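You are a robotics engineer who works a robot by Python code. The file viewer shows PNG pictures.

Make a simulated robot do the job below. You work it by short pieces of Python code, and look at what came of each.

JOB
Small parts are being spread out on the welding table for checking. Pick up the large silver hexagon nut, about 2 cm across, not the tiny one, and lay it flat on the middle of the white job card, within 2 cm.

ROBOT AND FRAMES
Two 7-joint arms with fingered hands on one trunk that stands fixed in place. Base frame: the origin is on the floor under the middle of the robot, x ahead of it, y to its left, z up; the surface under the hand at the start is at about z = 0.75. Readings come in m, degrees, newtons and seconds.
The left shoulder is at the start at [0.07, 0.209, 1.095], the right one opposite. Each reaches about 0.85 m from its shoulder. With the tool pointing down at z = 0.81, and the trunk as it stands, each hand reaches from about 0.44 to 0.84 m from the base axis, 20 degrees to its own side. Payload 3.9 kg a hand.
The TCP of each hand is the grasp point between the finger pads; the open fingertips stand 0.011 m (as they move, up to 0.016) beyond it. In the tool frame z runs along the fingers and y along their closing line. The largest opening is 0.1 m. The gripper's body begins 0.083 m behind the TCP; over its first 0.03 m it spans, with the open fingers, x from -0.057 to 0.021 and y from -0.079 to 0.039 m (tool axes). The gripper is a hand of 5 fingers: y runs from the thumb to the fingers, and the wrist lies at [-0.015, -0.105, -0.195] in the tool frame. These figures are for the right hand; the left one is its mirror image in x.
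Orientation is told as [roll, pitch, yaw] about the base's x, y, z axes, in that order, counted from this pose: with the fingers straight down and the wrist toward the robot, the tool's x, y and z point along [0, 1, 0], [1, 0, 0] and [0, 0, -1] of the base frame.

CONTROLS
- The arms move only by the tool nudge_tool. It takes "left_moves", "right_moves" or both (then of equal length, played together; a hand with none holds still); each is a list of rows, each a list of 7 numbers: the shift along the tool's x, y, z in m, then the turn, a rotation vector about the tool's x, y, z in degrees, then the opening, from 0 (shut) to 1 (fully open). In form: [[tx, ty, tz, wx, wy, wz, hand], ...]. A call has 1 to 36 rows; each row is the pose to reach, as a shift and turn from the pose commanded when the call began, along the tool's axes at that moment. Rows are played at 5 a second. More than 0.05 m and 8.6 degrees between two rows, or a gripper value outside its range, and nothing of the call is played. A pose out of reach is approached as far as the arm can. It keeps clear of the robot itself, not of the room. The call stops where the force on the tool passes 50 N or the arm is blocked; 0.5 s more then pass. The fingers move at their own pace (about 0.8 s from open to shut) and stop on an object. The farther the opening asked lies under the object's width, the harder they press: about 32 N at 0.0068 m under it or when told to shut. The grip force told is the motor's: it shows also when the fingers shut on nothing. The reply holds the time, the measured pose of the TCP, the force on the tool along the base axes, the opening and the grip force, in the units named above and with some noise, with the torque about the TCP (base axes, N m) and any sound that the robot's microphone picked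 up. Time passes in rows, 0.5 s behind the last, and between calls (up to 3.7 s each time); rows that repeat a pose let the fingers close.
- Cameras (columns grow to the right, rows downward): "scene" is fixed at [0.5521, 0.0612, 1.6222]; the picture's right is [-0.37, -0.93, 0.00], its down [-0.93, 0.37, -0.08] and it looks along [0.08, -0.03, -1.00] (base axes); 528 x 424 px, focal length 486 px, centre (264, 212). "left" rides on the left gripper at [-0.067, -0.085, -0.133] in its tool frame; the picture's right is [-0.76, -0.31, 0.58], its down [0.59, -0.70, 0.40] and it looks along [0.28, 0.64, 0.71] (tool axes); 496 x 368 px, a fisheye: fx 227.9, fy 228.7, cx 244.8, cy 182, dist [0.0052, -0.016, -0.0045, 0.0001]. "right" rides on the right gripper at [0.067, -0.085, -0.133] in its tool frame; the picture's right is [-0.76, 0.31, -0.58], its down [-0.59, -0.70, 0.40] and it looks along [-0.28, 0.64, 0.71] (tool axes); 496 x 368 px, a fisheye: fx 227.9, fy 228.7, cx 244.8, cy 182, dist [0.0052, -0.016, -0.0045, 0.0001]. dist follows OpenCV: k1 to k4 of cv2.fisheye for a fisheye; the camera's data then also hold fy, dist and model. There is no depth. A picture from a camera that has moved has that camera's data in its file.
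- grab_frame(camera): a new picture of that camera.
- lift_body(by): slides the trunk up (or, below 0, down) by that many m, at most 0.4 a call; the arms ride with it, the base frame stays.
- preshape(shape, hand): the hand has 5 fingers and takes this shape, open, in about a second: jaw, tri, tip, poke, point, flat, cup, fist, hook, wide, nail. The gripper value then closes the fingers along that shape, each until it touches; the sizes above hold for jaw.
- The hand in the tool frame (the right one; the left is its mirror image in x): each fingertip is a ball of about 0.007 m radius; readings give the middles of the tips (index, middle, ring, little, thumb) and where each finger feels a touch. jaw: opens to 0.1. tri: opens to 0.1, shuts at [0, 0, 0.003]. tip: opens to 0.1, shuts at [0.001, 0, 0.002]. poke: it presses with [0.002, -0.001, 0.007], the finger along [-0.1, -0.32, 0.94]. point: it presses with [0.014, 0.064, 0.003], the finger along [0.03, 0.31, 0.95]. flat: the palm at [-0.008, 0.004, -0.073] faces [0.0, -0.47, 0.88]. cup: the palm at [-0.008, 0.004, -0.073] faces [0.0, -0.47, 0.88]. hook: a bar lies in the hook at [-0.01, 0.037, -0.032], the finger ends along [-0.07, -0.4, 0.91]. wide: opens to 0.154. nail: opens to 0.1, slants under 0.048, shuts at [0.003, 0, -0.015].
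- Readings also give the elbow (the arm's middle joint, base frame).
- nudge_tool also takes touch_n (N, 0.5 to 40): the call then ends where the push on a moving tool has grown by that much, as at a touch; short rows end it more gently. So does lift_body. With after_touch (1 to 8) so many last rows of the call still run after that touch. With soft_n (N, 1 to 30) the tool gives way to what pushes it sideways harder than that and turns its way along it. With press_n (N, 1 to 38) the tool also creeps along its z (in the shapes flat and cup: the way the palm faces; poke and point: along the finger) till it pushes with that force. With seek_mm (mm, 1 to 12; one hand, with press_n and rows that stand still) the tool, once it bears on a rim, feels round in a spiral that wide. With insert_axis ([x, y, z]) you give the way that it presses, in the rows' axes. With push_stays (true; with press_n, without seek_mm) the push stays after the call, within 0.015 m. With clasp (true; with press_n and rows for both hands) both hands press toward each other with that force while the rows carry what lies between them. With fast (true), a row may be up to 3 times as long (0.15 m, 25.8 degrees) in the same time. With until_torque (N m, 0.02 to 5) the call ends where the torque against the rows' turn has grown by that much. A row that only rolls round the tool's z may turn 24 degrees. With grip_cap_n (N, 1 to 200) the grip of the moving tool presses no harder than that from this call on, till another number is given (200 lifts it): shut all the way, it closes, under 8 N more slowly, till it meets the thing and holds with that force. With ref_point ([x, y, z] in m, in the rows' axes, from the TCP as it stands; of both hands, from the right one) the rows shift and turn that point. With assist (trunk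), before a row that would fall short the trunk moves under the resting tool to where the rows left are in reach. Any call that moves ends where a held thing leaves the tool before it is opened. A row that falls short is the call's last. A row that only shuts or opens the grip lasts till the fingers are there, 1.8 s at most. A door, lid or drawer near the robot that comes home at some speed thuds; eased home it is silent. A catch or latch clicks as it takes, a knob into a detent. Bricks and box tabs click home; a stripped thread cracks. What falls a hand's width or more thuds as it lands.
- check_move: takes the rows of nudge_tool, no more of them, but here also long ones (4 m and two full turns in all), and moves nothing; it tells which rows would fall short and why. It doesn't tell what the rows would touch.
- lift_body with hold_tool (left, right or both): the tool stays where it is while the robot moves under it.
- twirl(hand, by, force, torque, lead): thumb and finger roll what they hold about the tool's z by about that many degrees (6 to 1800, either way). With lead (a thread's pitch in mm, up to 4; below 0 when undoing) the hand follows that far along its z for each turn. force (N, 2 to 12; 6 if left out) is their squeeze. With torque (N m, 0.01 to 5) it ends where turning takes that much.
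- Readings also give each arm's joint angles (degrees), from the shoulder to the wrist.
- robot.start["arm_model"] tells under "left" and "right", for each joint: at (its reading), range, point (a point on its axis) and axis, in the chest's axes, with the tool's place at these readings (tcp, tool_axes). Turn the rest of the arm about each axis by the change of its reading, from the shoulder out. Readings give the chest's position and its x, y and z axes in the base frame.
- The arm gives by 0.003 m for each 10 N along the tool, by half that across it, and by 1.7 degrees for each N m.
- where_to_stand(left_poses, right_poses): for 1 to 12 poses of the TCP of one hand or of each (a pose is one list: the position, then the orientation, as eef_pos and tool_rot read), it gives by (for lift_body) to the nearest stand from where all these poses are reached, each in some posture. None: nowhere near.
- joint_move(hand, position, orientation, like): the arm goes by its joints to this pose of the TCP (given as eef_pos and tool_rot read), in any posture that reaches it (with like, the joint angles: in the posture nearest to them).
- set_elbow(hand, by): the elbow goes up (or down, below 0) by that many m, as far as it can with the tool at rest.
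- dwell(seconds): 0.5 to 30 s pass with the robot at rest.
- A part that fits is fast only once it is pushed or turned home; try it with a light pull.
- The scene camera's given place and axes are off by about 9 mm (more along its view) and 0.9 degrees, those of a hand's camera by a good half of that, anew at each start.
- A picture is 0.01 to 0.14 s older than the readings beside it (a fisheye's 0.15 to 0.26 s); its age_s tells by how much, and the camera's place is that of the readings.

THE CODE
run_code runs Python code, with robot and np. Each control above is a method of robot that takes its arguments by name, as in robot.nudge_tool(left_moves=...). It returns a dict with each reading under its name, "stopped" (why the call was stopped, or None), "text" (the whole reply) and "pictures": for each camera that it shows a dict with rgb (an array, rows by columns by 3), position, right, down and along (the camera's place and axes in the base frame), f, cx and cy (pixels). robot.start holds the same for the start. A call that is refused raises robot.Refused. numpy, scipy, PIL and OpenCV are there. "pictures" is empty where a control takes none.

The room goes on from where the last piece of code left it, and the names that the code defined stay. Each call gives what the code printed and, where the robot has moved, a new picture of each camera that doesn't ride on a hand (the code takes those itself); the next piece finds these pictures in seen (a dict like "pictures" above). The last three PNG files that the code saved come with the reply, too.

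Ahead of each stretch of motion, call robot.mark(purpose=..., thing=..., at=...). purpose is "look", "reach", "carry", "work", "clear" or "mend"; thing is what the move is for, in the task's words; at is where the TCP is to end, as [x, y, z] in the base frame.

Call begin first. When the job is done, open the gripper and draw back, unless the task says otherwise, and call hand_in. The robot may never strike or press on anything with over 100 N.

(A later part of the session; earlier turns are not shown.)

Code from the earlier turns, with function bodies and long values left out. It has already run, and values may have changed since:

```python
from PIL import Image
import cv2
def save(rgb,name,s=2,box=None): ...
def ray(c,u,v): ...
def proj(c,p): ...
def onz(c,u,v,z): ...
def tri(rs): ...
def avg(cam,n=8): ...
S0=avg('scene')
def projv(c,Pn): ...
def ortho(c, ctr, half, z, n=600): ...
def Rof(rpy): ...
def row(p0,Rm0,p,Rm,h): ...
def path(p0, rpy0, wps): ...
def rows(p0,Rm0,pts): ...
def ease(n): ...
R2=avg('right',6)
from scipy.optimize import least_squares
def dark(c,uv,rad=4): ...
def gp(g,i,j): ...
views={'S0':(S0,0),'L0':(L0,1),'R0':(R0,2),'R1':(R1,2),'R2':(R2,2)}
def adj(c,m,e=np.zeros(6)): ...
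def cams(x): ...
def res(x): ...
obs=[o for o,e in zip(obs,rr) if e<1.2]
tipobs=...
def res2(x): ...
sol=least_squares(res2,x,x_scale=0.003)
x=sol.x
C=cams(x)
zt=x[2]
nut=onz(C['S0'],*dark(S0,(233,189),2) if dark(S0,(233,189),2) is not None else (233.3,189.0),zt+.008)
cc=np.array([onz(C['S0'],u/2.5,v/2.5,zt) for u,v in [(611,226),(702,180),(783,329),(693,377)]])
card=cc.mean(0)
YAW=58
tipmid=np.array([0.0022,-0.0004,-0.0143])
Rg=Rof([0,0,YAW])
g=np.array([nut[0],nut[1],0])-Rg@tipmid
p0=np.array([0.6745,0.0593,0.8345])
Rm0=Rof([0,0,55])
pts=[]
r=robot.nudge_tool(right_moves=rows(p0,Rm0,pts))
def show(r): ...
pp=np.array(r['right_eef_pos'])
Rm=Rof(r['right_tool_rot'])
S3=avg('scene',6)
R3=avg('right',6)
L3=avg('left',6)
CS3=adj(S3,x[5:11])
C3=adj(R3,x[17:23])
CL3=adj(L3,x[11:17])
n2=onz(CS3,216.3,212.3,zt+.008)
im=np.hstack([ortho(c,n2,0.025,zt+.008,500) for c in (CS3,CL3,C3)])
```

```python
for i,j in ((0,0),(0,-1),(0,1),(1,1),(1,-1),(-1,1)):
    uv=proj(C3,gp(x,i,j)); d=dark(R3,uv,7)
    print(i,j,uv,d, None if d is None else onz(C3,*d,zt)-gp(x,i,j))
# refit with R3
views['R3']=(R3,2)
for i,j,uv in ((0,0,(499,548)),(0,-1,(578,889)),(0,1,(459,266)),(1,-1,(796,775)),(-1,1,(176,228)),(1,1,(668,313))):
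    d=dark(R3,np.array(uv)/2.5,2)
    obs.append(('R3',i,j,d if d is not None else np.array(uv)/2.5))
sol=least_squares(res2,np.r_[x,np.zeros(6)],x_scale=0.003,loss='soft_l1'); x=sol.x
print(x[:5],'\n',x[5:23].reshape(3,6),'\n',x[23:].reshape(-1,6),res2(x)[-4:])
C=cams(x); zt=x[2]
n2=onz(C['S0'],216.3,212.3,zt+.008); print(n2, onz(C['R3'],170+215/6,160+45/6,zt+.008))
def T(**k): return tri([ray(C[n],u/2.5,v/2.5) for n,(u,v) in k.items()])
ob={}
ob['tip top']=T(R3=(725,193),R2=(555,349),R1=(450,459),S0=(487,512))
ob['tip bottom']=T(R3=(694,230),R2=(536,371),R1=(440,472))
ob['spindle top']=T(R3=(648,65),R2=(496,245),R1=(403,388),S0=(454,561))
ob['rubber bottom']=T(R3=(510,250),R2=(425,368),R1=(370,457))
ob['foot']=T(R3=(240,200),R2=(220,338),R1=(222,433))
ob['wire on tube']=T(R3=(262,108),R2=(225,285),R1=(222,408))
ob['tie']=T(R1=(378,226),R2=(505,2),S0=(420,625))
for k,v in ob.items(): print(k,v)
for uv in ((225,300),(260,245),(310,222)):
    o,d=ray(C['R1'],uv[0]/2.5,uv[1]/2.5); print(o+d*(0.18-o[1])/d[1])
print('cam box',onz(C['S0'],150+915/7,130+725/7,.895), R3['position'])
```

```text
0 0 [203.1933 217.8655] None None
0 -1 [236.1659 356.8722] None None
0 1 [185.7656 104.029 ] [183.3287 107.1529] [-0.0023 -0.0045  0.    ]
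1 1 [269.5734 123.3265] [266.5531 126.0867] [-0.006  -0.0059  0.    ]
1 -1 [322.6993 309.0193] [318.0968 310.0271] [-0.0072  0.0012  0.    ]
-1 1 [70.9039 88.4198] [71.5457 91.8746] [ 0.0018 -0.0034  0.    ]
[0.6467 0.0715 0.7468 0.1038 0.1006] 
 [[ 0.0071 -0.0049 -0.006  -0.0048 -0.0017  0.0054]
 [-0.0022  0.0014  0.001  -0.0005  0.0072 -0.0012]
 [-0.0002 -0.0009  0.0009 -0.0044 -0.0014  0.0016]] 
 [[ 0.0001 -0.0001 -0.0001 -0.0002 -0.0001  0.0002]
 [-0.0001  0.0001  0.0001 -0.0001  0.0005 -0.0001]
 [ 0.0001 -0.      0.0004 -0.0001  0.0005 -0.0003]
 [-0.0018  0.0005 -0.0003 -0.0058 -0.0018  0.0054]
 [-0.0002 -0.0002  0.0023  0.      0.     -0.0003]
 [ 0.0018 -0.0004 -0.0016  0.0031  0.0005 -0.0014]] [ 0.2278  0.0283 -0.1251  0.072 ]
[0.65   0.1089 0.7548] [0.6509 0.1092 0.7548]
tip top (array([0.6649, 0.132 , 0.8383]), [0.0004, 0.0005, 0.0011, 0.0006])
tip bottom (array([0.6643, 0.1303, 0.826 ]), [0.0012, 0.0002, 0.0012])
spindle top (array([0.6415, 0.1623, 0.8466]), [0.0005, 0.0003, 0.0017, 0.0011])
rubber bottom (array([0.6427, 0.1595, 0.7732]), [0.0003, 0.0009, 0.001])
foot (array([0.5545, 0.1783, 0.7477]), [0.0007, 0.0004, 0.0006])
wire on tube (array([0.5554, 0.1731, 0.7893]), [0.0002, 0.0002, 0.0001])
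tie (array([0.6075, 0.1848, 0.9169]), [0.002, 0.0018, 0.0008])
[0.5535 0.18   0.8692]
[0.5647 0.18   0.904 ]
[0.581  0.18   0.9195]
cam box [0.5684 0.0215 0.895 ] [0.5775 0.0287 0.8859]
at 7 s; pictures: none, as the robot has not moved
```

```python
def caps(ps,r,n=12):
    ps=np.array(ps,float); out=[]
    for a,b in zip(ps[:-1],ps[1:]): out+=[np.r_[a+(b-a)*t,r] for t in np.linspace(0,1,n)]
    return np.array(out)
dcl=np.array([-0.61,0.79,0])
tp=np.array([0.6649,0.132,0.832])
OB={'arm':caps([tp+dcl*.004,tp+dcl*.11+[0,0,-.01]],.009,25),'spindle':caps([[.6427,.1595,.78],[.6415,.162,.843]],.01),
    'tube':caps([(0.554,0.18,0.75),(0.554,0.18,0.87),(0.565,0.181,0.904),(0.585,0.183,0.918),(0.75,0.197,0.92),(0.92,0.21,0.92)],.011,25),
    'wire':caps([(.555,.17,.79),(.61,.2,.79)],.004),'bolt':caps([(.533,.06,.755),(.588,.067,.753)],.008),
    'back':caps([(.92,.21,.92),(.97,-.27,.92),(.66,-.3,.92),(.62,-.3,.87),(.62,-.3,.75)],.012,40)}
body=np.array([[a,b,c,.012] for a in np.linspace(-.046,.012,6) for b in np.linspace(-.067,.033,9) for c in np.linspace(-.12,-.08,5)])
HM={'body':body,'index':caps([(0.002,0.022,-0.014),(0.008,0.052,-0.05),(0.012,0.03,-0.088)],.0095),
    'thumb':np.vstack([caps([(0.002,-0.023,-0.015),(0.003,-0.045,-0.028),(0.008,-0.055,-0.06)],.009),caps([(0.006,-0.05,-0.065),(0.005,-0.04,-0.1)],.018)]),
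    'others':np.vstack([caps([(a,-.015,-.035),(a,.03,-.045),(a,.03,-.088)],.01) for a in (-.01,-.028,-.045)]),
    'wrist':caps([(-0.015,-0.05,-0.12),(-0.015,-0.105,-0.195)],.045),
    'cam':np.vstack([caps([(0.072,-0.095,-0.145),(0.072,-0.095,-0.146)],.026,2),caps([(0.072,-0.095,-0.15),(0.02,-.085,-.16)],.012)])}
def clear(p,Rm):
    out=[]
    for hn,h in HM.items():
        w=p+h[:,:3]@Rm.T
        for on,o in OB.items():
            d=np.linalg.norm(w[:,None]-o[None,:,:3],axis=2)-h[:,3:]-o[None,:,3]
            out.append((round(float(d.min()),3),hn,on))
    return sorted(out)[:3]
pp=np.array(r['right_eef_pos']); Rm=Rof(r['right_tool_rot'])
print('now',clear(pp,Rm))
def Ryt(yaw,tilt): return Rof([tilt,0,yaw])   # +roll leans the wrist to the right
for yaw in (-3,10,20,30,45,57):
  for tilt in (0,10,15,20,25,30):
    Rg=Ryt(yaw,tilt); g=np.array([n2[0],n2[1],zt+.007])-Rg@tipmid
    t=robot.check_move(right_moves=[row(pp,Rm,(g+pp)/2+[0,0,.02],Ryt((yaw+58)/2,tilt*.6),.3),row(pp,Rm,g+[0,0,.01],Rg,.3),row(pp,Rm,g,Rg,.3)])['text'].split('\n')[0]
    print(yaw,tilt,clear(g,Rg)[:2],t[:130])
```

```text
now [(0.023, 'body', 'arm'), (0.025, 'index', 'arm'), (0.046, 'others', 'arm')]
-3 0 [(-0.034, 'cam', 'tube'), (-0.004, 'body', 'arm')] right hand would fall short: row 1, 2, 3 (row 1: the arm would meet the robot's body; short by 0.01 m and 10.0 degrees; another po
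-3 10 [(-0.016, 'cam', 'tube'), (0.01, 'body', 'arm')] right hand would fall short: row 1, 2, 3 (row 1: the arm would meet the robot's body; short by 0.008 m and 8.0 degrees; another po
-3 15 [(-0.003, 'cam', 'tube'), (0.016, 'body', 'arm')] right hand would fall short: row 1, 2, 3 (row 1: the arm would meet the robot's body; short by 0.004 m and 4.0 degrees; another po
-3 20 [(0.01, 'cam', 'tube'), (0.021, 'body', 'arm')] right hand would fall short: row 2, 3 (row 2: the arm would meet the robot's body; short by 0.028 m and 27.0 degrees; another post
-3 25 [(0.022, 'cam', 'tube'), (0.027, 'body', 'arm')] right hand would fall short: row 2, 3 (row 2: the arm would meet the robot's body; short by 0.019 m and 19.0 degrees; another post
-3 30 [(0.023, 'body', 'bolt'), (0.026, 'thumb', 'bolt')] every row is in reach
10 0 [(-0.014, 'cam', 'tube'), (-0.006, 'body', 'arm')] right hand would fall short: row 1, 2, 3 (row 1: the arm would meet the robot's body; short by 0.009 m and 8.0 degrees; another po
10 10 [(0.007, 'body', 'arm'), (0.008, 'cam', 'tube')] right hand would fall short: row 2, 3 (row 2: the arm would meet the robot's body; short by 0.031 m and 23.0 degrees; another post
10 15 [(0.013, 'body', 'arm'), (0.018, 'index', 'arm')] right hand would fall short: row 2, 3 (row 2: the arm would meet the robot's body; short by 0.025 m and 19.0 degrees; another post
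10 20 [(0.018, 'body', 'arm'), (0.021, 'thumb', 'bolt')] right hand would fall short: row 2 (row 2: the arm would meet the robot's body; short by 0.01 m and 8.0 degrees; another posture o
10 25 [(0.02, 'thumb', 'bolt'), (0.024, 'body', 'arm')] every row is in reach
10 30 [(0.019, 'thumb', 'bolt'), (0.03, 'body', 'arm')] every row is in reach
20 0 [(-0.01, 'body', 'arm'), (-0.003, 'index', 'arm')] right hand would fall short: row 1, 2, 3 (row 1: the arm would meet the robot's body; short by 0.004 m and 3.0 degrees; another po
20 10 [(0.003, 'body', 'arm'), (0.007, 'index', 'arm')] right hand would fall short: row 2, 3 (row 2: the arm would meet the robot's body; short by 0.019 m and 11.0 degrees; another post
20 15 [(0.009, 'body', 'arm'), (0.013, 'index', 'arm')] right hand would fall short: row 2 (row 2: the arm would meet the robot's body; short by 0.009 m and 6.0 degrees; another posture 
20 20 [(0.015, 'body', 'arm'), (0.017, 'thumb', 'bolt')] every row is in reach
20 25 [(0.017, 'thumb', 'bolt'), (0.021, 'body', 'arm')] every row is in reach
20 30 [(0.016, 'thumb', 'bolt'), (0.027, 'body', 'arm')] every row is in reach
30 0 [(-0.013, 'body', 'arm'), (-0.008, 'index', 'arm')] right hand would fall short: row 2, 3 (row 2: the arm would meet the robot's body; short by 0.028 m and 13.0 degrees; another post
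30 10 [(-0.001, 'body', 'arm'), (0.003, 'index', 'arm')] right hand would fall short: row 2 (row 2: the arm would meet the robot's body; short by 0.005 m and 2.0 degrees; another posture 
30 15 [(0.006, 'body', 'arm'), (0.009, 'index', 'arm')] every row is in reach
30 20 [(0.012, 'body', 'arm'), (0.015, 'index', 'arm')] every row is in reach
30 25 [(0.016, 'thumb', 'bolt'), (0.017, 'body', 'arm')] every row is in reach
30 30 [(0.016, 'thumb', 'bolt'), (0.023, 'body', 'arm')] every row is in reach
45 0 [(-0.014, 'body', 'arm'), (-0.013, 'index', 'arm')] every row is in reach
45 10 [(-0.006, 'body', 'arm'), (-0.005, 'index', 'arm')] every row is in reach
45 15 [(-0.0, 'body', 'arm'), (0.002, 'index', 'arm')] every row is in reach
45 20 [(0.006, 'body', 'arm'), (0.008, 'index', 'arm')] every row is in reach
45 25 [(0.012, 'body', 'arm'), (0.014, 'index', 'arm')] every row is in reach
45 30 [(0.017, 'body', 'arm'), (0.021, 'index', 'arm')] every row is in reach
57 0 [(-0.018, 'body', 'arm'), (-0.014, 'index', 'arm')] every row is in reach
57 10 [(-0.012, 'body', 'arm'), (-0.01, 'index', 'arm')] every row is in reach
57 15 [(-0.006, 'body', 'arm'), (-0.004, 'index', 'arm')] every row is in reach
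57 20 [(0.0, 'body', 'arm'), (0.002, 'index', 'arm')] every row is in reach
57 25 [(0.006, 'body', 'arm'), (0.009, 'index', 'arm')] right hand would fall short: row 2, 3 (row 2: the arm is stretched; short by 0.005 m and 2.0 degrees; the last pose is in reach wi
57 30 [(0.012, 'body', 'arm'), (0.015, 'index', 'arm')] right hand would fall short: row 2, 3 (row 2: the arm is stretched; short by 0.021 m and 8.0 degrees; no clear posture reaches the
at 7 s; pictures: scene
```

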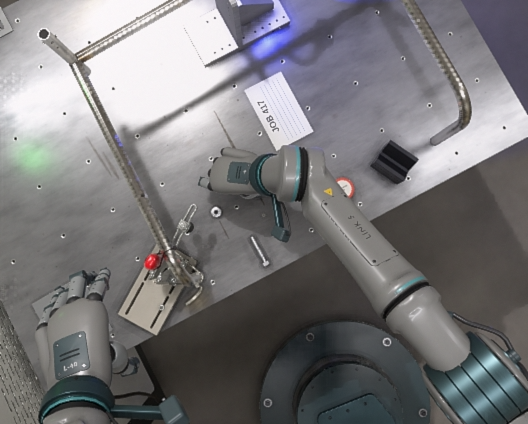

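```python
cR=adj(R3,x[17:23])
def onx(u,v,xt):
    o,d=ray(cR,u/2.5,v/2.5); o=Rm.T@(o-pp); d=Rm.T@d
    return o+d*(xt-o[0])/d[0]
for nm,uv,xt in (('idx tip',(655,495),.002),('idx dip',(688,452),.004),('idx pip',(725,390),.007),('idx mcp',(800,360),.012),('mid edge1',(705,485),-.01),('mid edge2',(688,545),-.01),('mid edge3',(668,605),-.01),('mid prox',(750,440),-.01),('th ip edge',(548,705),.003),('th ip edge2',(600,740),.003)):
    print(nm,onx(*uv,xt))
save(L3['rgb'],'l.png',6,(290,60,470,220))
for yaw,tilt in ((0,25),(0,28),(3,25),(5,22),(5,25),(8,22),(8,24),(10,20),(12,20)):
    Rg=Ryt(yaw,tilt); g=np.array([n2[0],n2[1],zt+.007])-Rg@tipmid
    pts=[]
    m0=pp+Rm@tipmid; m1=np.array([n2[0],n2[1],zt+.016])
    for s in ease(10):
        Rs=Ryt(58+(yaw-58)*s,tilt*min(1,s*1.5)); m=m0+(m1-m0)*s**1.5+[0,0,.015*np.sin(np.pi*s)]
        pts.append((m-Rs@tipmid,Rs))
    pts.append((g,Rg))
    t=robot.check_move(right_moves=[row(pp,Rm,a,b,.3) for a,b in pts])['text'].split('\n')[0]
    print(yaw,tilt,min(clear(a,b)[0] for a,b in pts),t[:170])
```

```text
idx tip [ 0.002   0.0218 -0.0134]
idx dip [ 0.004   0.0304 -0.0276]
idx pip [ 0.007   0.0451 -0.0426]
idx mcp [ 0.012   0.0253 -0.0773]
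mid edge1 [-0.01    0.0318 -0.0202]
mid edge2 [-0.01    0.0086 -0.02  ]
mid edge3 [-0.01   -0.0113 -0.0189]
mid prox [-0.01    0.0417 -0.0375]
th ip edge [ 0.003  -0.0456  0.0008]
th ip edge2 [ 0.003  -0.0557 -0.029 ]
0 25 (0.025, 'body', 'arm') right hand would fall short: row 9, 10, 11 (row 9: the arm would meet the robot's body; short by 0.004 m and 3.0 degrees; another posture of the arm reaches the last pose
0 28 (0.025, 'thumb', 'bolt') every row is in reach
3 25 (0.024, 'body', 'arm') every row is in reach
5 22 (0.02, 'body', 'arm') right hand would fall short: row 9, 10, 11 (row 9: the arm would meet the robot's body; short by 0.004 m and 2.0 degrees; another posture of the arm reaches the last pose
5 25 (0.023, 'thumb', 'bolt') every row is in reach
8 22 (0.019, 'body', 'arm') right hand would fall short: row 10 (row 10: the arm would meet the robot's body; short by 0.006 m and 3.0 degrees; another posture of the arm reaches the last pose; with
8 24 (0.022, 'body', 'arm') every row is in reach
10 20 (0.016, 'body', 'arm') right hand would fall short: row 10 (row 10: the arm would meet the robot's body; short by 0.006 m and 3.0 degrees; another posture of the arm reaches the last pose; with
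12 20 (0.016, 'body', 'arm') right hand would fall short: row 9 (row 9: the arm would meet the robot's body; short by 0.003 m and 2.0 degrees; another posture of the arm reaches the last pose; with a
at 7 s; pictures: scene, l.png
```

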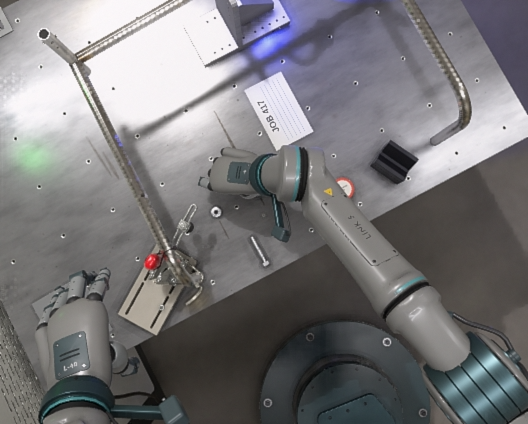

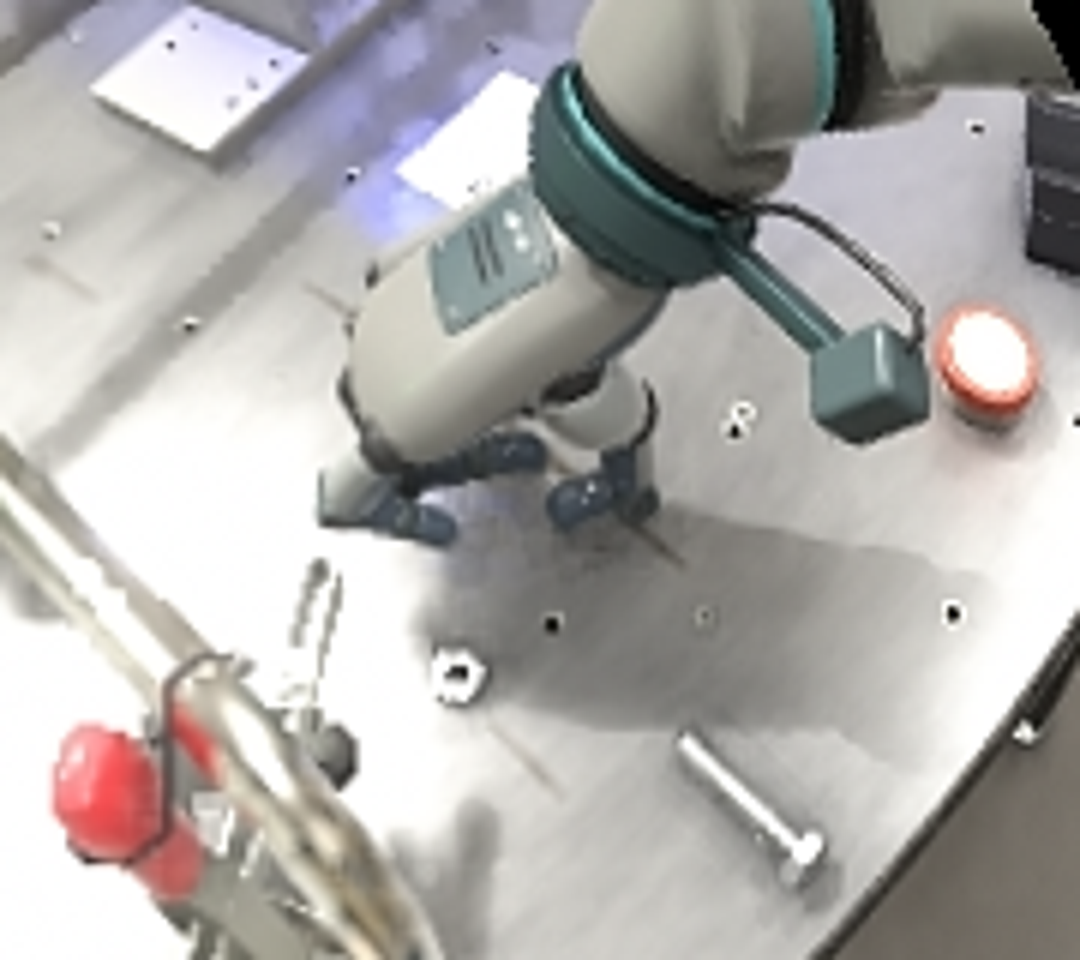

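```python
yaw,tilt=6,24.5
Rg=Ryt(yaw,tilt)
p0=np.array([0.6789,0.0636,0.753]); Rm0=Rof([0,0,58])
m0=p0+Rm0@tipmid; m1=np.array([0.6498,0.1087,0.762])
pts=[]
N=11
for k,s in enumerate(ease(N)):
    a=min(1,s*1.15)
    Rs=Ryt(58+(yaw-58)*a,tilt*min(1,s*1.7))
    m=m0+(m1-m0)*np.array([a**1.5,a**1.5,s])+[0,0,.018*np.sin(np.pi*s**1.3)**.7 if s<1 else 0]
    pts.append((m-Rs@tipmid,Rs)); print(m,clear(*pts[-1])[0])
rw=[row(p0,Rm0,a,b,.3) for a,b in pts]
d=np.diff(np.vstack([np.zeros(7),rw]),axis=0); print(np.linalg.norm(d[:,3:6],axis=1))
ck=robot.check_move(right_moves=rw)['text']; print(ck)
if 'every row' in ck and np.linalg.norm(d[:,3:6],axis=1).max()<8.5:
    robot.mark(purpose='reach',thing='large silver hexagon nut',at=[float(v) for v in pts[-1][0]])
    r=robot.nudge_tool(right_moves=rw); show(r)
    cmd=pts[-1]
    R4=avg('right',6); save(R4['rgb'],'r.png',2.5)
    C4=adj(R4,x[17:23]); im=ortho(C4,m1,0.035,0.757,700)
    pp=np.array(r['right_eef_pos']); Rm=Rof(r['right_tool_rot'])
    for t in (r['right_fingertips'][0],r['right_fingertips'][4]):
        q=pp+Rm@np.array(t); print(q); cv2.circle(im,(int(350-(q[1]-m1[1])*1e4),int(350-(q[0]-m1[0])*1e4)),70,(0,255,0),1)
    cv2.drawMarker(im,(350,350),(255,0,0),cv2.MARKER_CROSS,200,1); Image.fromarray(im).save('o.png')
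```

```text
[0.6764 0.0652 0.77  ] (0.027, 'body', 'arm')
[0.6752 0.0671 0.773 ] (0.031, 'body', 'arm')
[0.6732 0.0704 0.7763] (0.035, 'body', 'arm')
[0.6704 0.0749 0.7793] (0.039, 'body', 'arm')
[0.667  0.0805 0.7815] (0.041, 'body', 'arm')
[0.663  0.0871 0.7823] (0.039, 'thumb', 'bolt')
[0.6586 0.0942 0.7812] (0.034, 'thumb', 'bolt')
[0.6542 0.1015 0.7783] (0.03, 'body', 'arm')
[0.65   0.1084 0.774 ] (0.023, 'body', 'arm')
[0.6498 0.1087 0.7687] (0.023, 'body', 'arm')
[0.6498 0.1087 0.762 ] (0.023, 'body', 'arm')
[4.161  5.639  6.7884 7.6096 8.1029 8.2691 6.8042 6.2966 5.6181 0.2443
 0.    ]
right hand would fall short: row 9 (row 9: the arm would meet the robot's body; short by 0.009 m and 6.0 degrees; another posture of the arm reaches the last pose; with assist the robot looks for a place from which the rows are in reach)
right fingertips at the last pose, as now bent (base frame): [[0.672, 0.112, 0.761], [0.64, 0.091, 0.773], [0.636, 0.073, 0.775], [0.639, 0.062, 0.778], [0.627, 0.106, 0.762]]
at 7 s; pictures: scene
```

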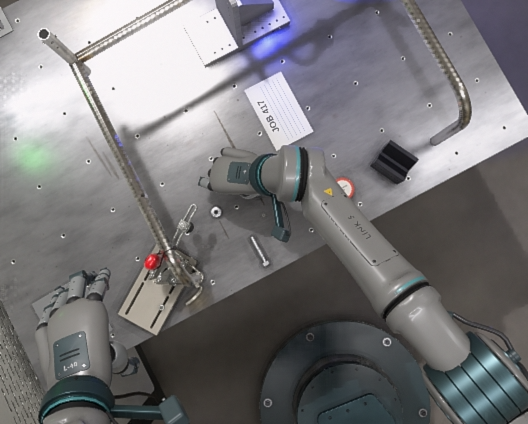

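```python
def mk(N,yaw,tilt):
    pts=[]
    for k,s in enumerate(ease(N)):
        a=min(1,s*1.15); b=1-(1-s)**1.3
        Rs=Ryt(58+(yaw-58)*b,tilt*min(1,s*1.7))
        m=m0+(m1-m0)*np.array([a**1.5,a**1.5,s])+[0,0,.018*np.sin(np.pi*s**1.3)**.7 if s<1 else 0]
        pts.append((m-Rs@tipmid,Rs))
    return pts
ok=False
for N,yaw,tilt in ((12,6,24.5),(14,6,24.5),(12,7,25),(14,8,25)):
    pts=mk(N,yaw,tilt); rw=[row(p0,Rm0,a,b,.3) for a,b in pts]
    d=np.diff(np.vstack([np.zeros(7),rw]),axis=0); mx=np.linalg.norm(d[:,3:6],axis=1).max()
    ck=robot.check_move(right_moves=rw)['text']; print(N,yaw,tilt,mx,min(clear(a,b)[0] for a,b in pts),ck[:100])
    if 'every row' in ck and mx<8.5: ok=True; break
def look(m1):
    global R4,C4,pp,Rm
    R4=avg('right',6); save(R4['rgb'],'r.png',2.5)
    C4=adj(R4,x[17:23]); im=ortho(C4,m1,0.035,0.757,700)
    pp=np.array(r['right_eef_pos']); Rm=Rof(r['right_tool_rot'])
    for t in (r['right_fingertips'][0],r['right_fingertips'][4]):
        q=pp+Rm@np.array(t); print(q); cv2.circle(im,(int(350-(q[1]-m1[1])*1e4),int(350-(q[0]-m1[0])*1e4)),70,(0,255,0),1)
    cv2.drawMarker(im,(350,350),(255,0,0),cv2.MARKER_CROSS,200,1); Image.fromarray(im).save('o.png')
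if ok:
    robot.mark(purpose='reach',thing='large silver hexagon nut',at=[float(v) for v in pts[-1][0]])
    r=robot.nudge_tool(right_moves=rw); show(r)
    cmd=pts[-1]; print(cmd[0]); look(m1)
```

```text
12 6 24.5 7.27536954102956 (0.022, 'body', 'arm') every row is in reach
right fingertips at the last pose, as now bent (base frame): [[0.672, 0.112, 0
clock: 10.2
right_eef_pos: [0.6496, 0.1124, 0.7464]
right_tool_rot: [24.2, -0.1, 6.0]
right_force: [-0.2, 0.0, -0.2]
right_wrist_torque: [0.0, 0.02, 0.03]
right_opening: 0.0298
right_grasp_force: 0.0
right_shape: nail
right_fingertips: [[0.0023, 0.0219, -0.0138], [-0.0095, -0.0123, -0.0315], [-0.0242, -0.0173, -0.041], [-0.0334, -0.0159, -0.0494], [0.002, -0.0227, -0.0147]]
right_joint angles: [124.0, -20.6, 13.1, 73.7, -127.4, 10.2, 152.0]
right_elbow: [0.3082, -0.1022, 1.1224]
right joints allow a turn about the tool's z of: [0.0, -80.0]
trunk travel left (down, up): [-0.637, 0.203]
chest position: [-0.0006, -0.0002, 0.9973]
chest axes: [[1.0, 0.0, 0.0], [0.0, 1.0, -0.0002], [0.0, 0.0002, 1.0]]
[0.6498 0.1126 0.7481]
[0.6717 0.1111 0.76  ]
[0.6274 0.1058 0.7606]
at 10 s; pictures: scene, r.png, o.png
```

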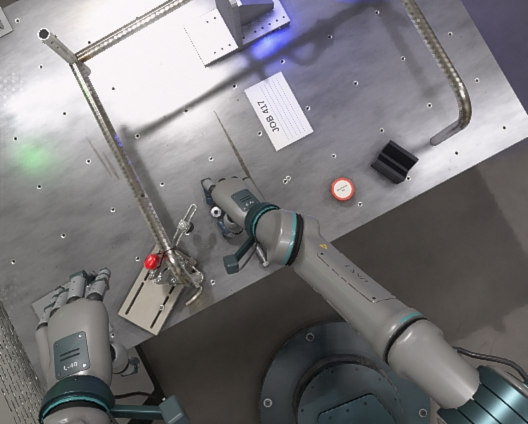

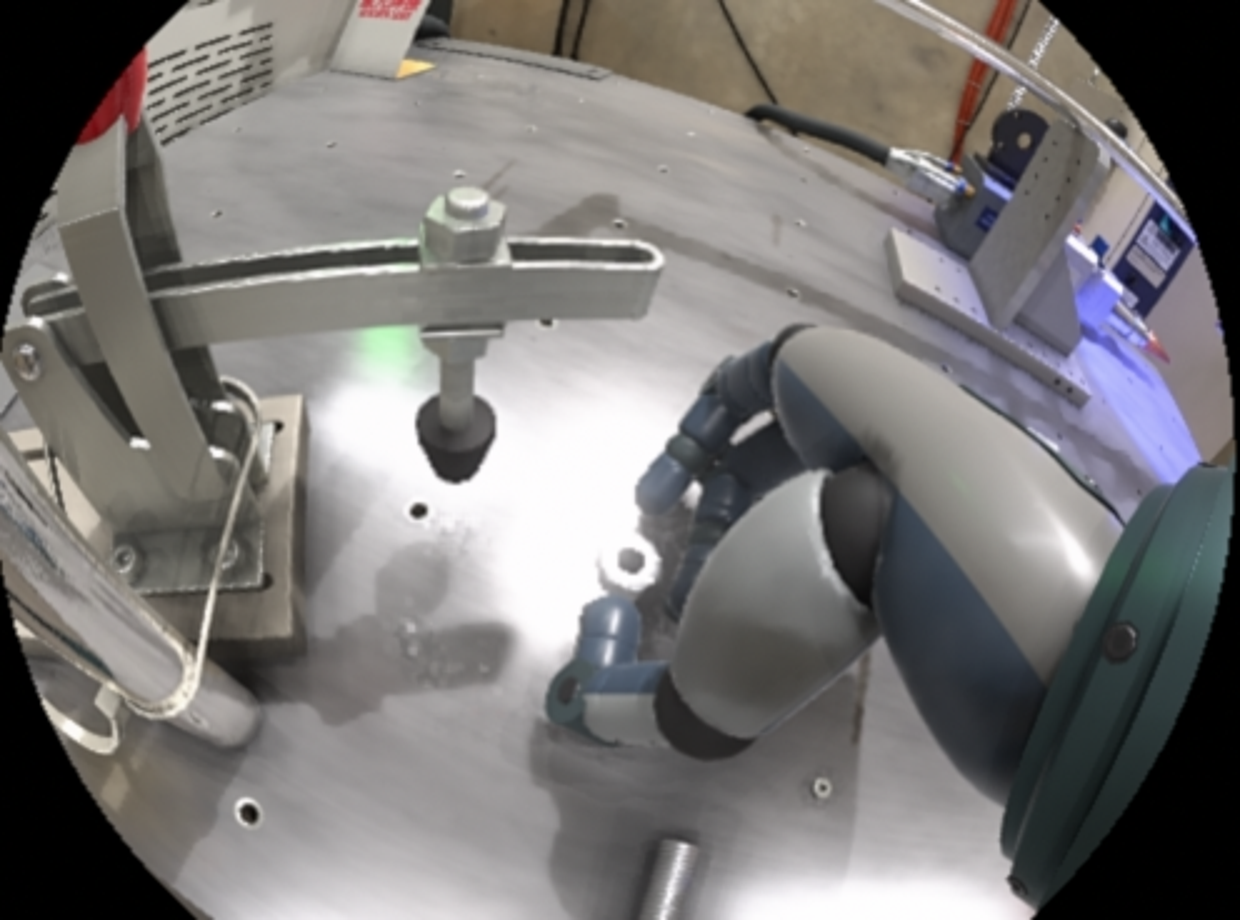

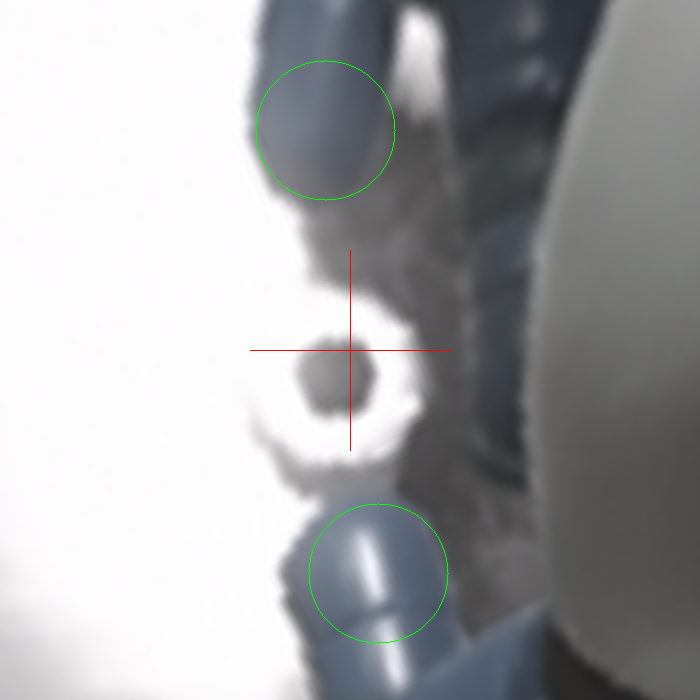

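```python
Rc=cmd[1]; dn=Rc.T@np.array([0,0,-1.])
sh=Rc.T@np.array([-0.001,0.0008,0])
robot.mark(purpose='reach',thing='large silver hexagon nut',at=[0.649,0.113,0.742])
try:
    r=robot.nudge_tool(right_moves=[list(sh)+[0,0,0,.3]]*4,press_n=3,insert_axis=[float(v) for v in dn])
except robot.Refused as e:
    print('refused',e)
    r=robot.nudge_tool(right_moves=[[0,0,0,0,0,0,.3]]*4,press_n=3)
show(r); look(m1)
```

```text
clock: 11.2
right_eef_pos: [0.6485, 0.1135, 0.7445]
right_tool_rot: [24.2, -0.2, 6.1]
right_force: [-0.2, 1.6, 2.4]
right_mean force: [-0.01, -0.12, 1.31]
right_wrist_torque: [-0.02, -0.03, 0.0]
right_opening: 0.03
right_grasp_force: 0.3
right_shape: nail
right_fingertips: [[0.0023, 0.0219, -0.0138], [-0.0095, -0.0123, -0.0315], [-0.0242, -0.0173, -0.041], [-0.0334, -0.0159, -0.0494], [0.002, -0.0227, -0.0147]]
right_touch: [[-0.0032, 0.0203, -0.0063], -, -, -, [-0.0007, -0.0237, -0.0073]]
right_joint angles: [123.6, -20.2, 13.6, 73.7, -127.1, 9.4, 151.4]
right_elbow: [0.3077, -0.1043, 1.1183]
right joints allow a turn about the tool's z of: [0.0, -80.0]
trunk travel left (down, up): [-0.637, 0.203]
chest position: [-0.001, -0.0004, 0.9973]
chest axes: [[1.0, 0.0, 0.0004], [0.0, 1.0, 0.0], [-0.0004, 0.0, 1.0]]
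[0.6706 0.1123 0.7581]
[0.6263 0.1069 0.7586]
at 11 s; pictures: scene, r.png, o.png
```

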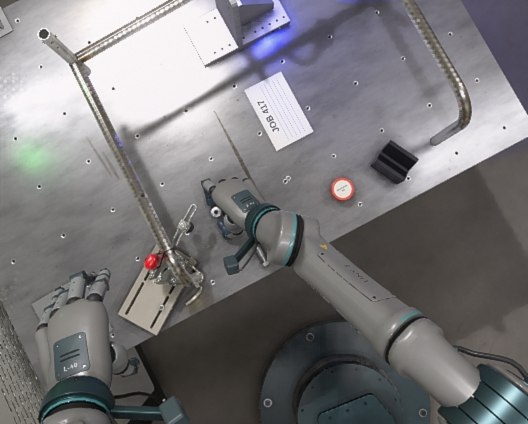

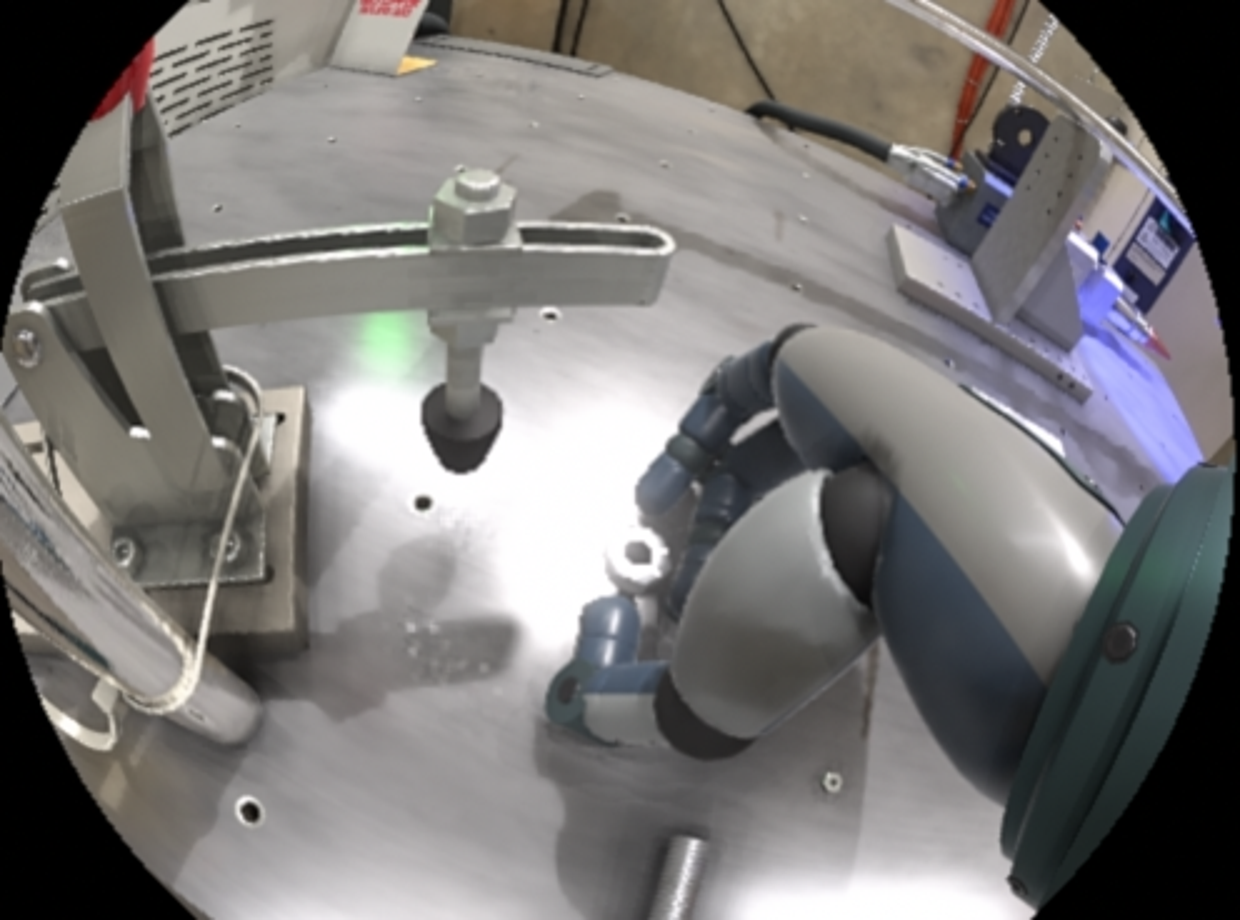

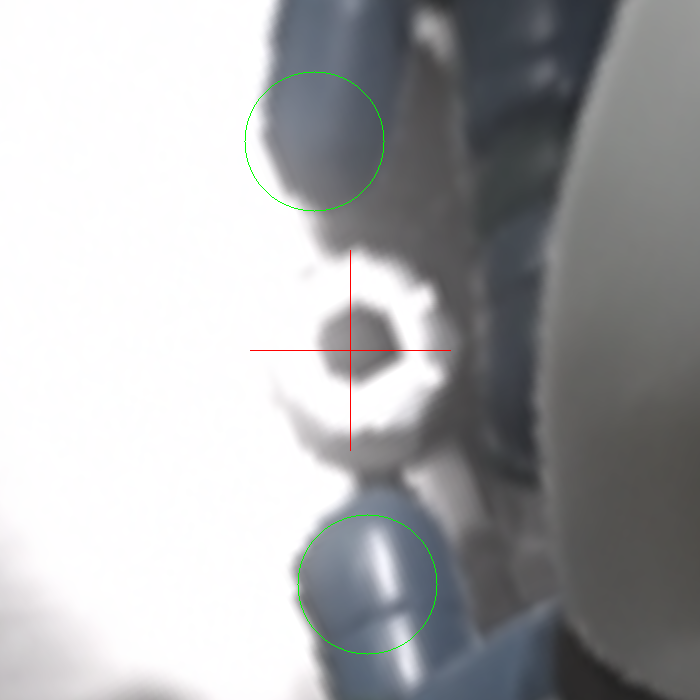

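```python
robot.mark(purpose='reach',thing='large silver hexagon nut',at=[0.6485,0.1135,0.7445])
r=robot.nudge_tool(right_moves=[[0,0,0,0,0,0,0]]*3,press_n=3,grip_cap_n=5,insert_axis=[float(v) for v in dn])
show(r); look(m1)
```

```text
clock: 12.3
right_eef_pos: [0.6481, 0.1133, 0.744]
right_tool_rot: [24.2, 0.0, 6.0]
right_force: [0.4, -0.3, 2.6]
right_mean force: [0.28, -0.24, 2.76]
right_wrist_torque: [0.02, 0.04, -0.03]
right_opening: 0.0117
right_grasp_force: 3.7
right_shape: nail
right_fingertips: [[0.0047, 0.0124, -0.0136], [-0.0095, -0.0123, -0.0315], [-0.0242, -0.0173, -0.041], [-0.0334, -0.0159, -0.0494], [0.0023, -0.0151, -0.0154]]
right_touch: [[0.0026, 0.0073, -0.012], -, -, -, [0.0006, -0.0119, -0.0118]]
right_joint angles: [123.6, -20.3, 13.5, 73.7, -127.2, 9.6, 151.5]
right_elbow: [0.3088, -0.1032, 1.1192]
right joints allow a turn about the tool's z of: [0.0, -80.0]
trunk travel left (down, up): [-0.637, 0.203]
chest position: [-0.0009, -0.0005, 0.9973]
chest axes: [[1.0, 0.0, 0.0004], [0.0, 1.0, 0.0001], [-0.0004, -0.0001, 1.0]]
[0.6606 0.1133 0.7583]
[0.6335 0.1075 0.759 ]
at 12 s; pictures: scene, r.png, o.png
```

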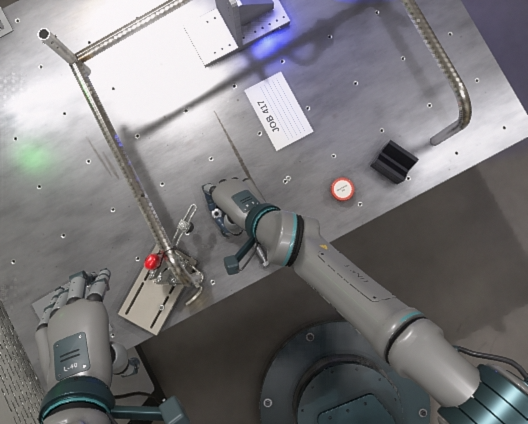

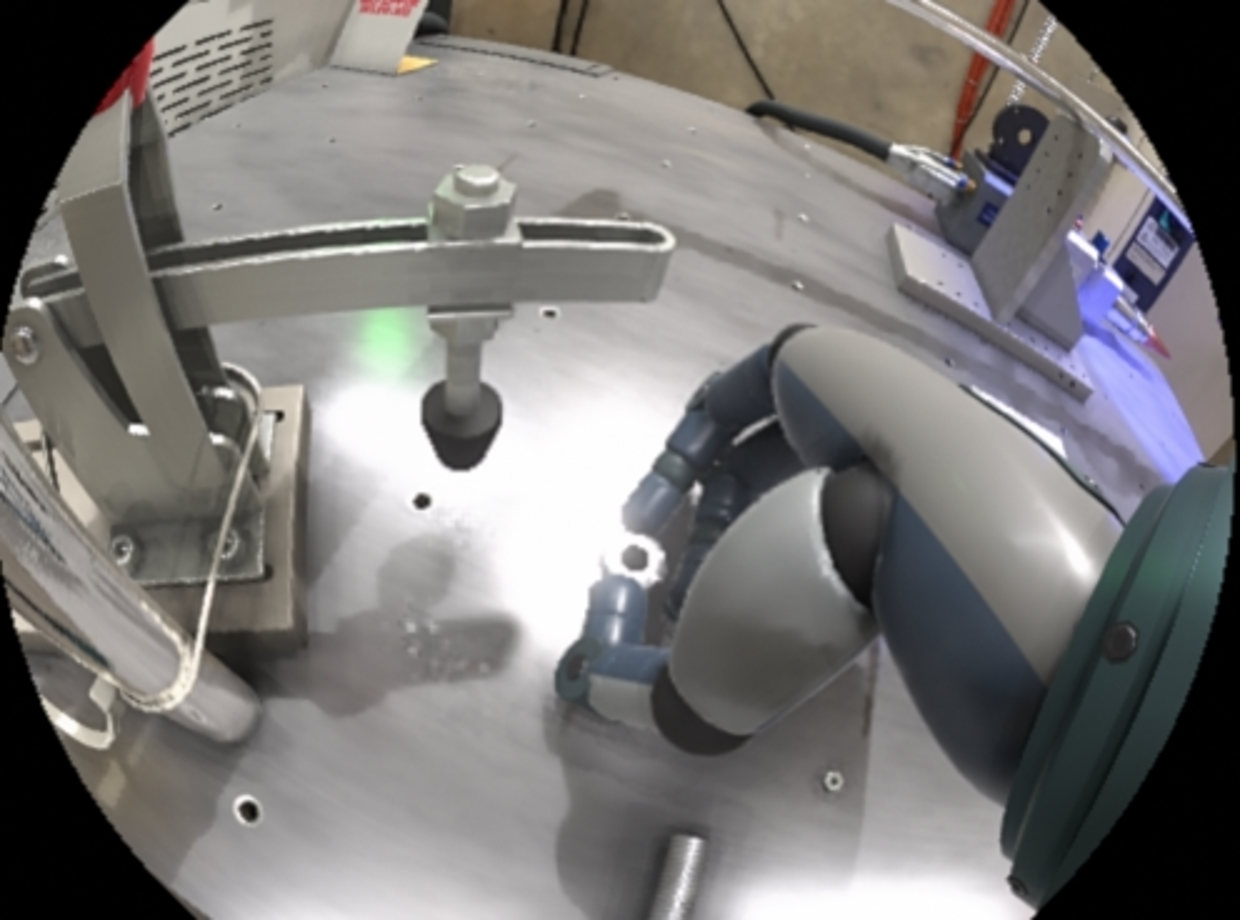

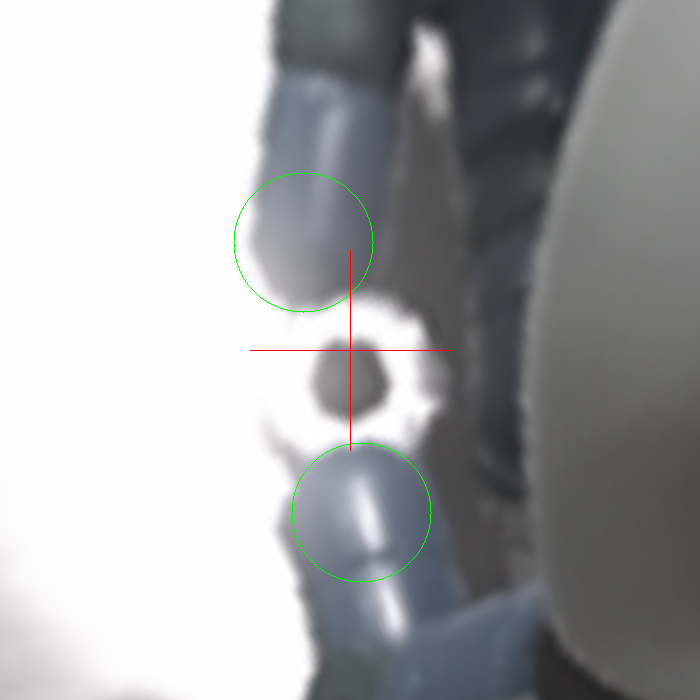

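```python
pg=np.array(r['right_eef_pos']); Rgr=Rof(r['right_tool_rot'])
nut_in_tool=Rgr.T@(np.array([0.6465,0.1093,0.7545])-pg); print(nut_in_tool)
offs=[[0,0,.008],[0,-.001,.016],[0.002,-.005,.024]]
print([clear(pg+o,Rgr)[0] for o in offs])
cc=np.array([onz(C['S0'],u/2.5,v/2.5,0.7505) for u,v in [(611,226),(702,180),(783,329),(693,377)]]); print(cc.mean(0),card)
place=np.array([card[0],card[1],0.755])-Rgr@nut_in_tool
robot.mark(purpose='carry',thing='large silver hexagon nut',at=[float(v) for v in place])
r=robot.nudge_tool(right_moves=[list(Rc.T@np.array(o))+[0,0,0,0] for o in offs]); show(r)
R5=avg('right',4); save(R5['rgb'],'r.png',2.5); save(R5['rgb'],'o.png',10,(215,175,295,265))
```

```text
[ 0.0008 -0.002  -0.0111]
[(0.021, 'body', 'arm'), (0.023, 'body', 'arm'), (0.029, 'body', 'arm')]
[ 0.7817 -0.066   0.7505] [ 0.7809 -0.0662  0.7505]
clock: 13.7
right_eef_pos: [0.6498, 0.1091, 0.768]
right_tool_rot: [24.2, -0.1, 6.0]
right_force: [0.4, -0.3, -0.3]
right_wrist_torque: [-0.02, 0.05, -0.03]
right_opening: 0.0091
right_grasp_force: 3.0
right_shape: nail
right_fingertips: [[0.0035, 0.0108, -0.0145], [-0.008, -0.0153, -0.0418], [-0.0229, -0.0181, -0.0492], [-0.0319, -0.0162, -0.0569], [0.0028, -0.0152, -0.0151]]
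right_touch: [[0.0032, 0.0061, -0.0128], -, -, -, [0.0027, -0.009, -0.0075]]
right_joint angles: [127.2, -19.8, 13.5, 74.9, -133.8, 12.1, 157.5]
right_elbow: [0.3003, -0.1057, 1.1374]
right joints allow a turn about the tool's z of: [0.0, -80.0]
trunk travel left (down, up): [-0.637, 0.203]
chest position: [-0.0011, 0.0, 0.9946]
chest axes: [[1.0, 0.0, 0.0001], [0.0, 1.0, 0.0], [-0.0001, 0.0, 1.0]]
at 14 s; pictures: scene, r.png, o.png
```

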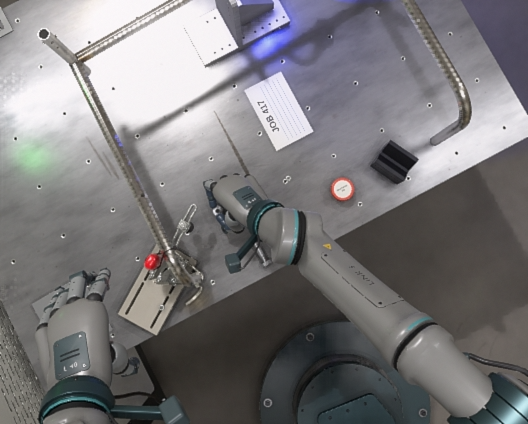

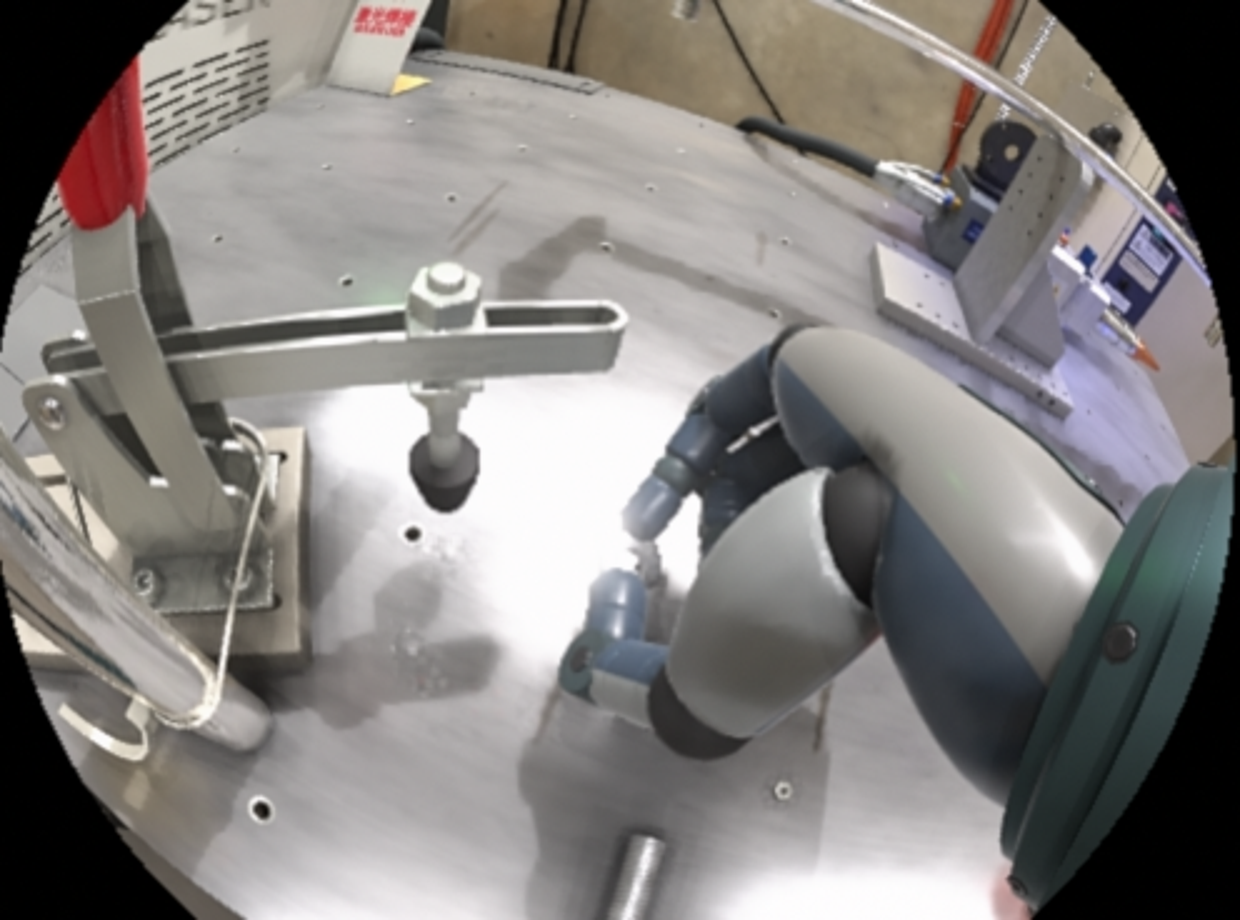

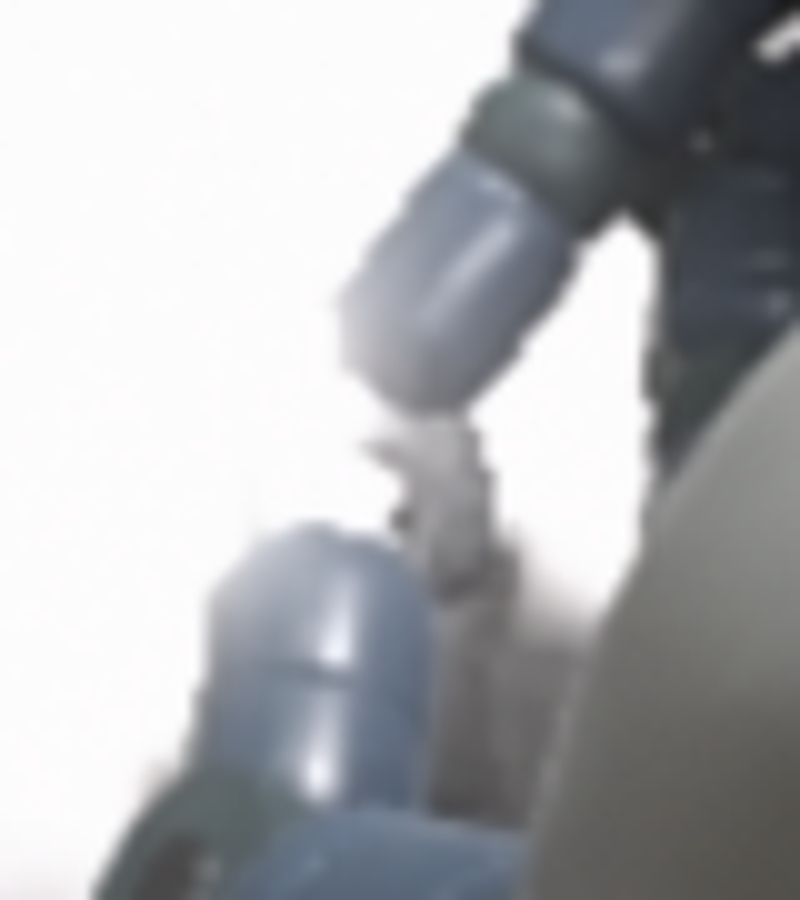

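```python
R5=avg('right',12); S5=avg('scene',10); L5=avg('left',10)
pp=np.array(r['right_eef_pos']); Rm=Rof(r['right_tool_rot'])
ctr=pp+Rm@np.array([0.003,-0.002,-0.011])
def crop(c,ca,ctr,h,s,gam=1):
    u,v=proj(ca,ctr).astype(int); im=c['rgb'][v-h:v+h,u-h:u+h].astype(float)/255
    im=(im**gam*255).astype(np.uint8)
    return cv2.resize(im,(s,s),interpolation=cv2.INTER_LANCZOS4)
Image.fromarray(np.hstack([crop(S5,adj(S5,x[5:11]),ctr,20,600),crop(L5,adj(L5,x[11:17]),ctr,20,600)])).save('s.png')
Image.fromarray(np.hstack([crop(R5,adj(R5,x[17:23]),ctr,28,700,1),crop(R5,adj(R5,x[17:23]),ctr,28,700,6)])).save('o.png')
print(proj(adj(R5,x[17:23]),[0.6465,0.1093,0.7585])*2.5)
```

```text
[600.6019 589.5033]
at 14 s; pictures: s.png, o.png
```

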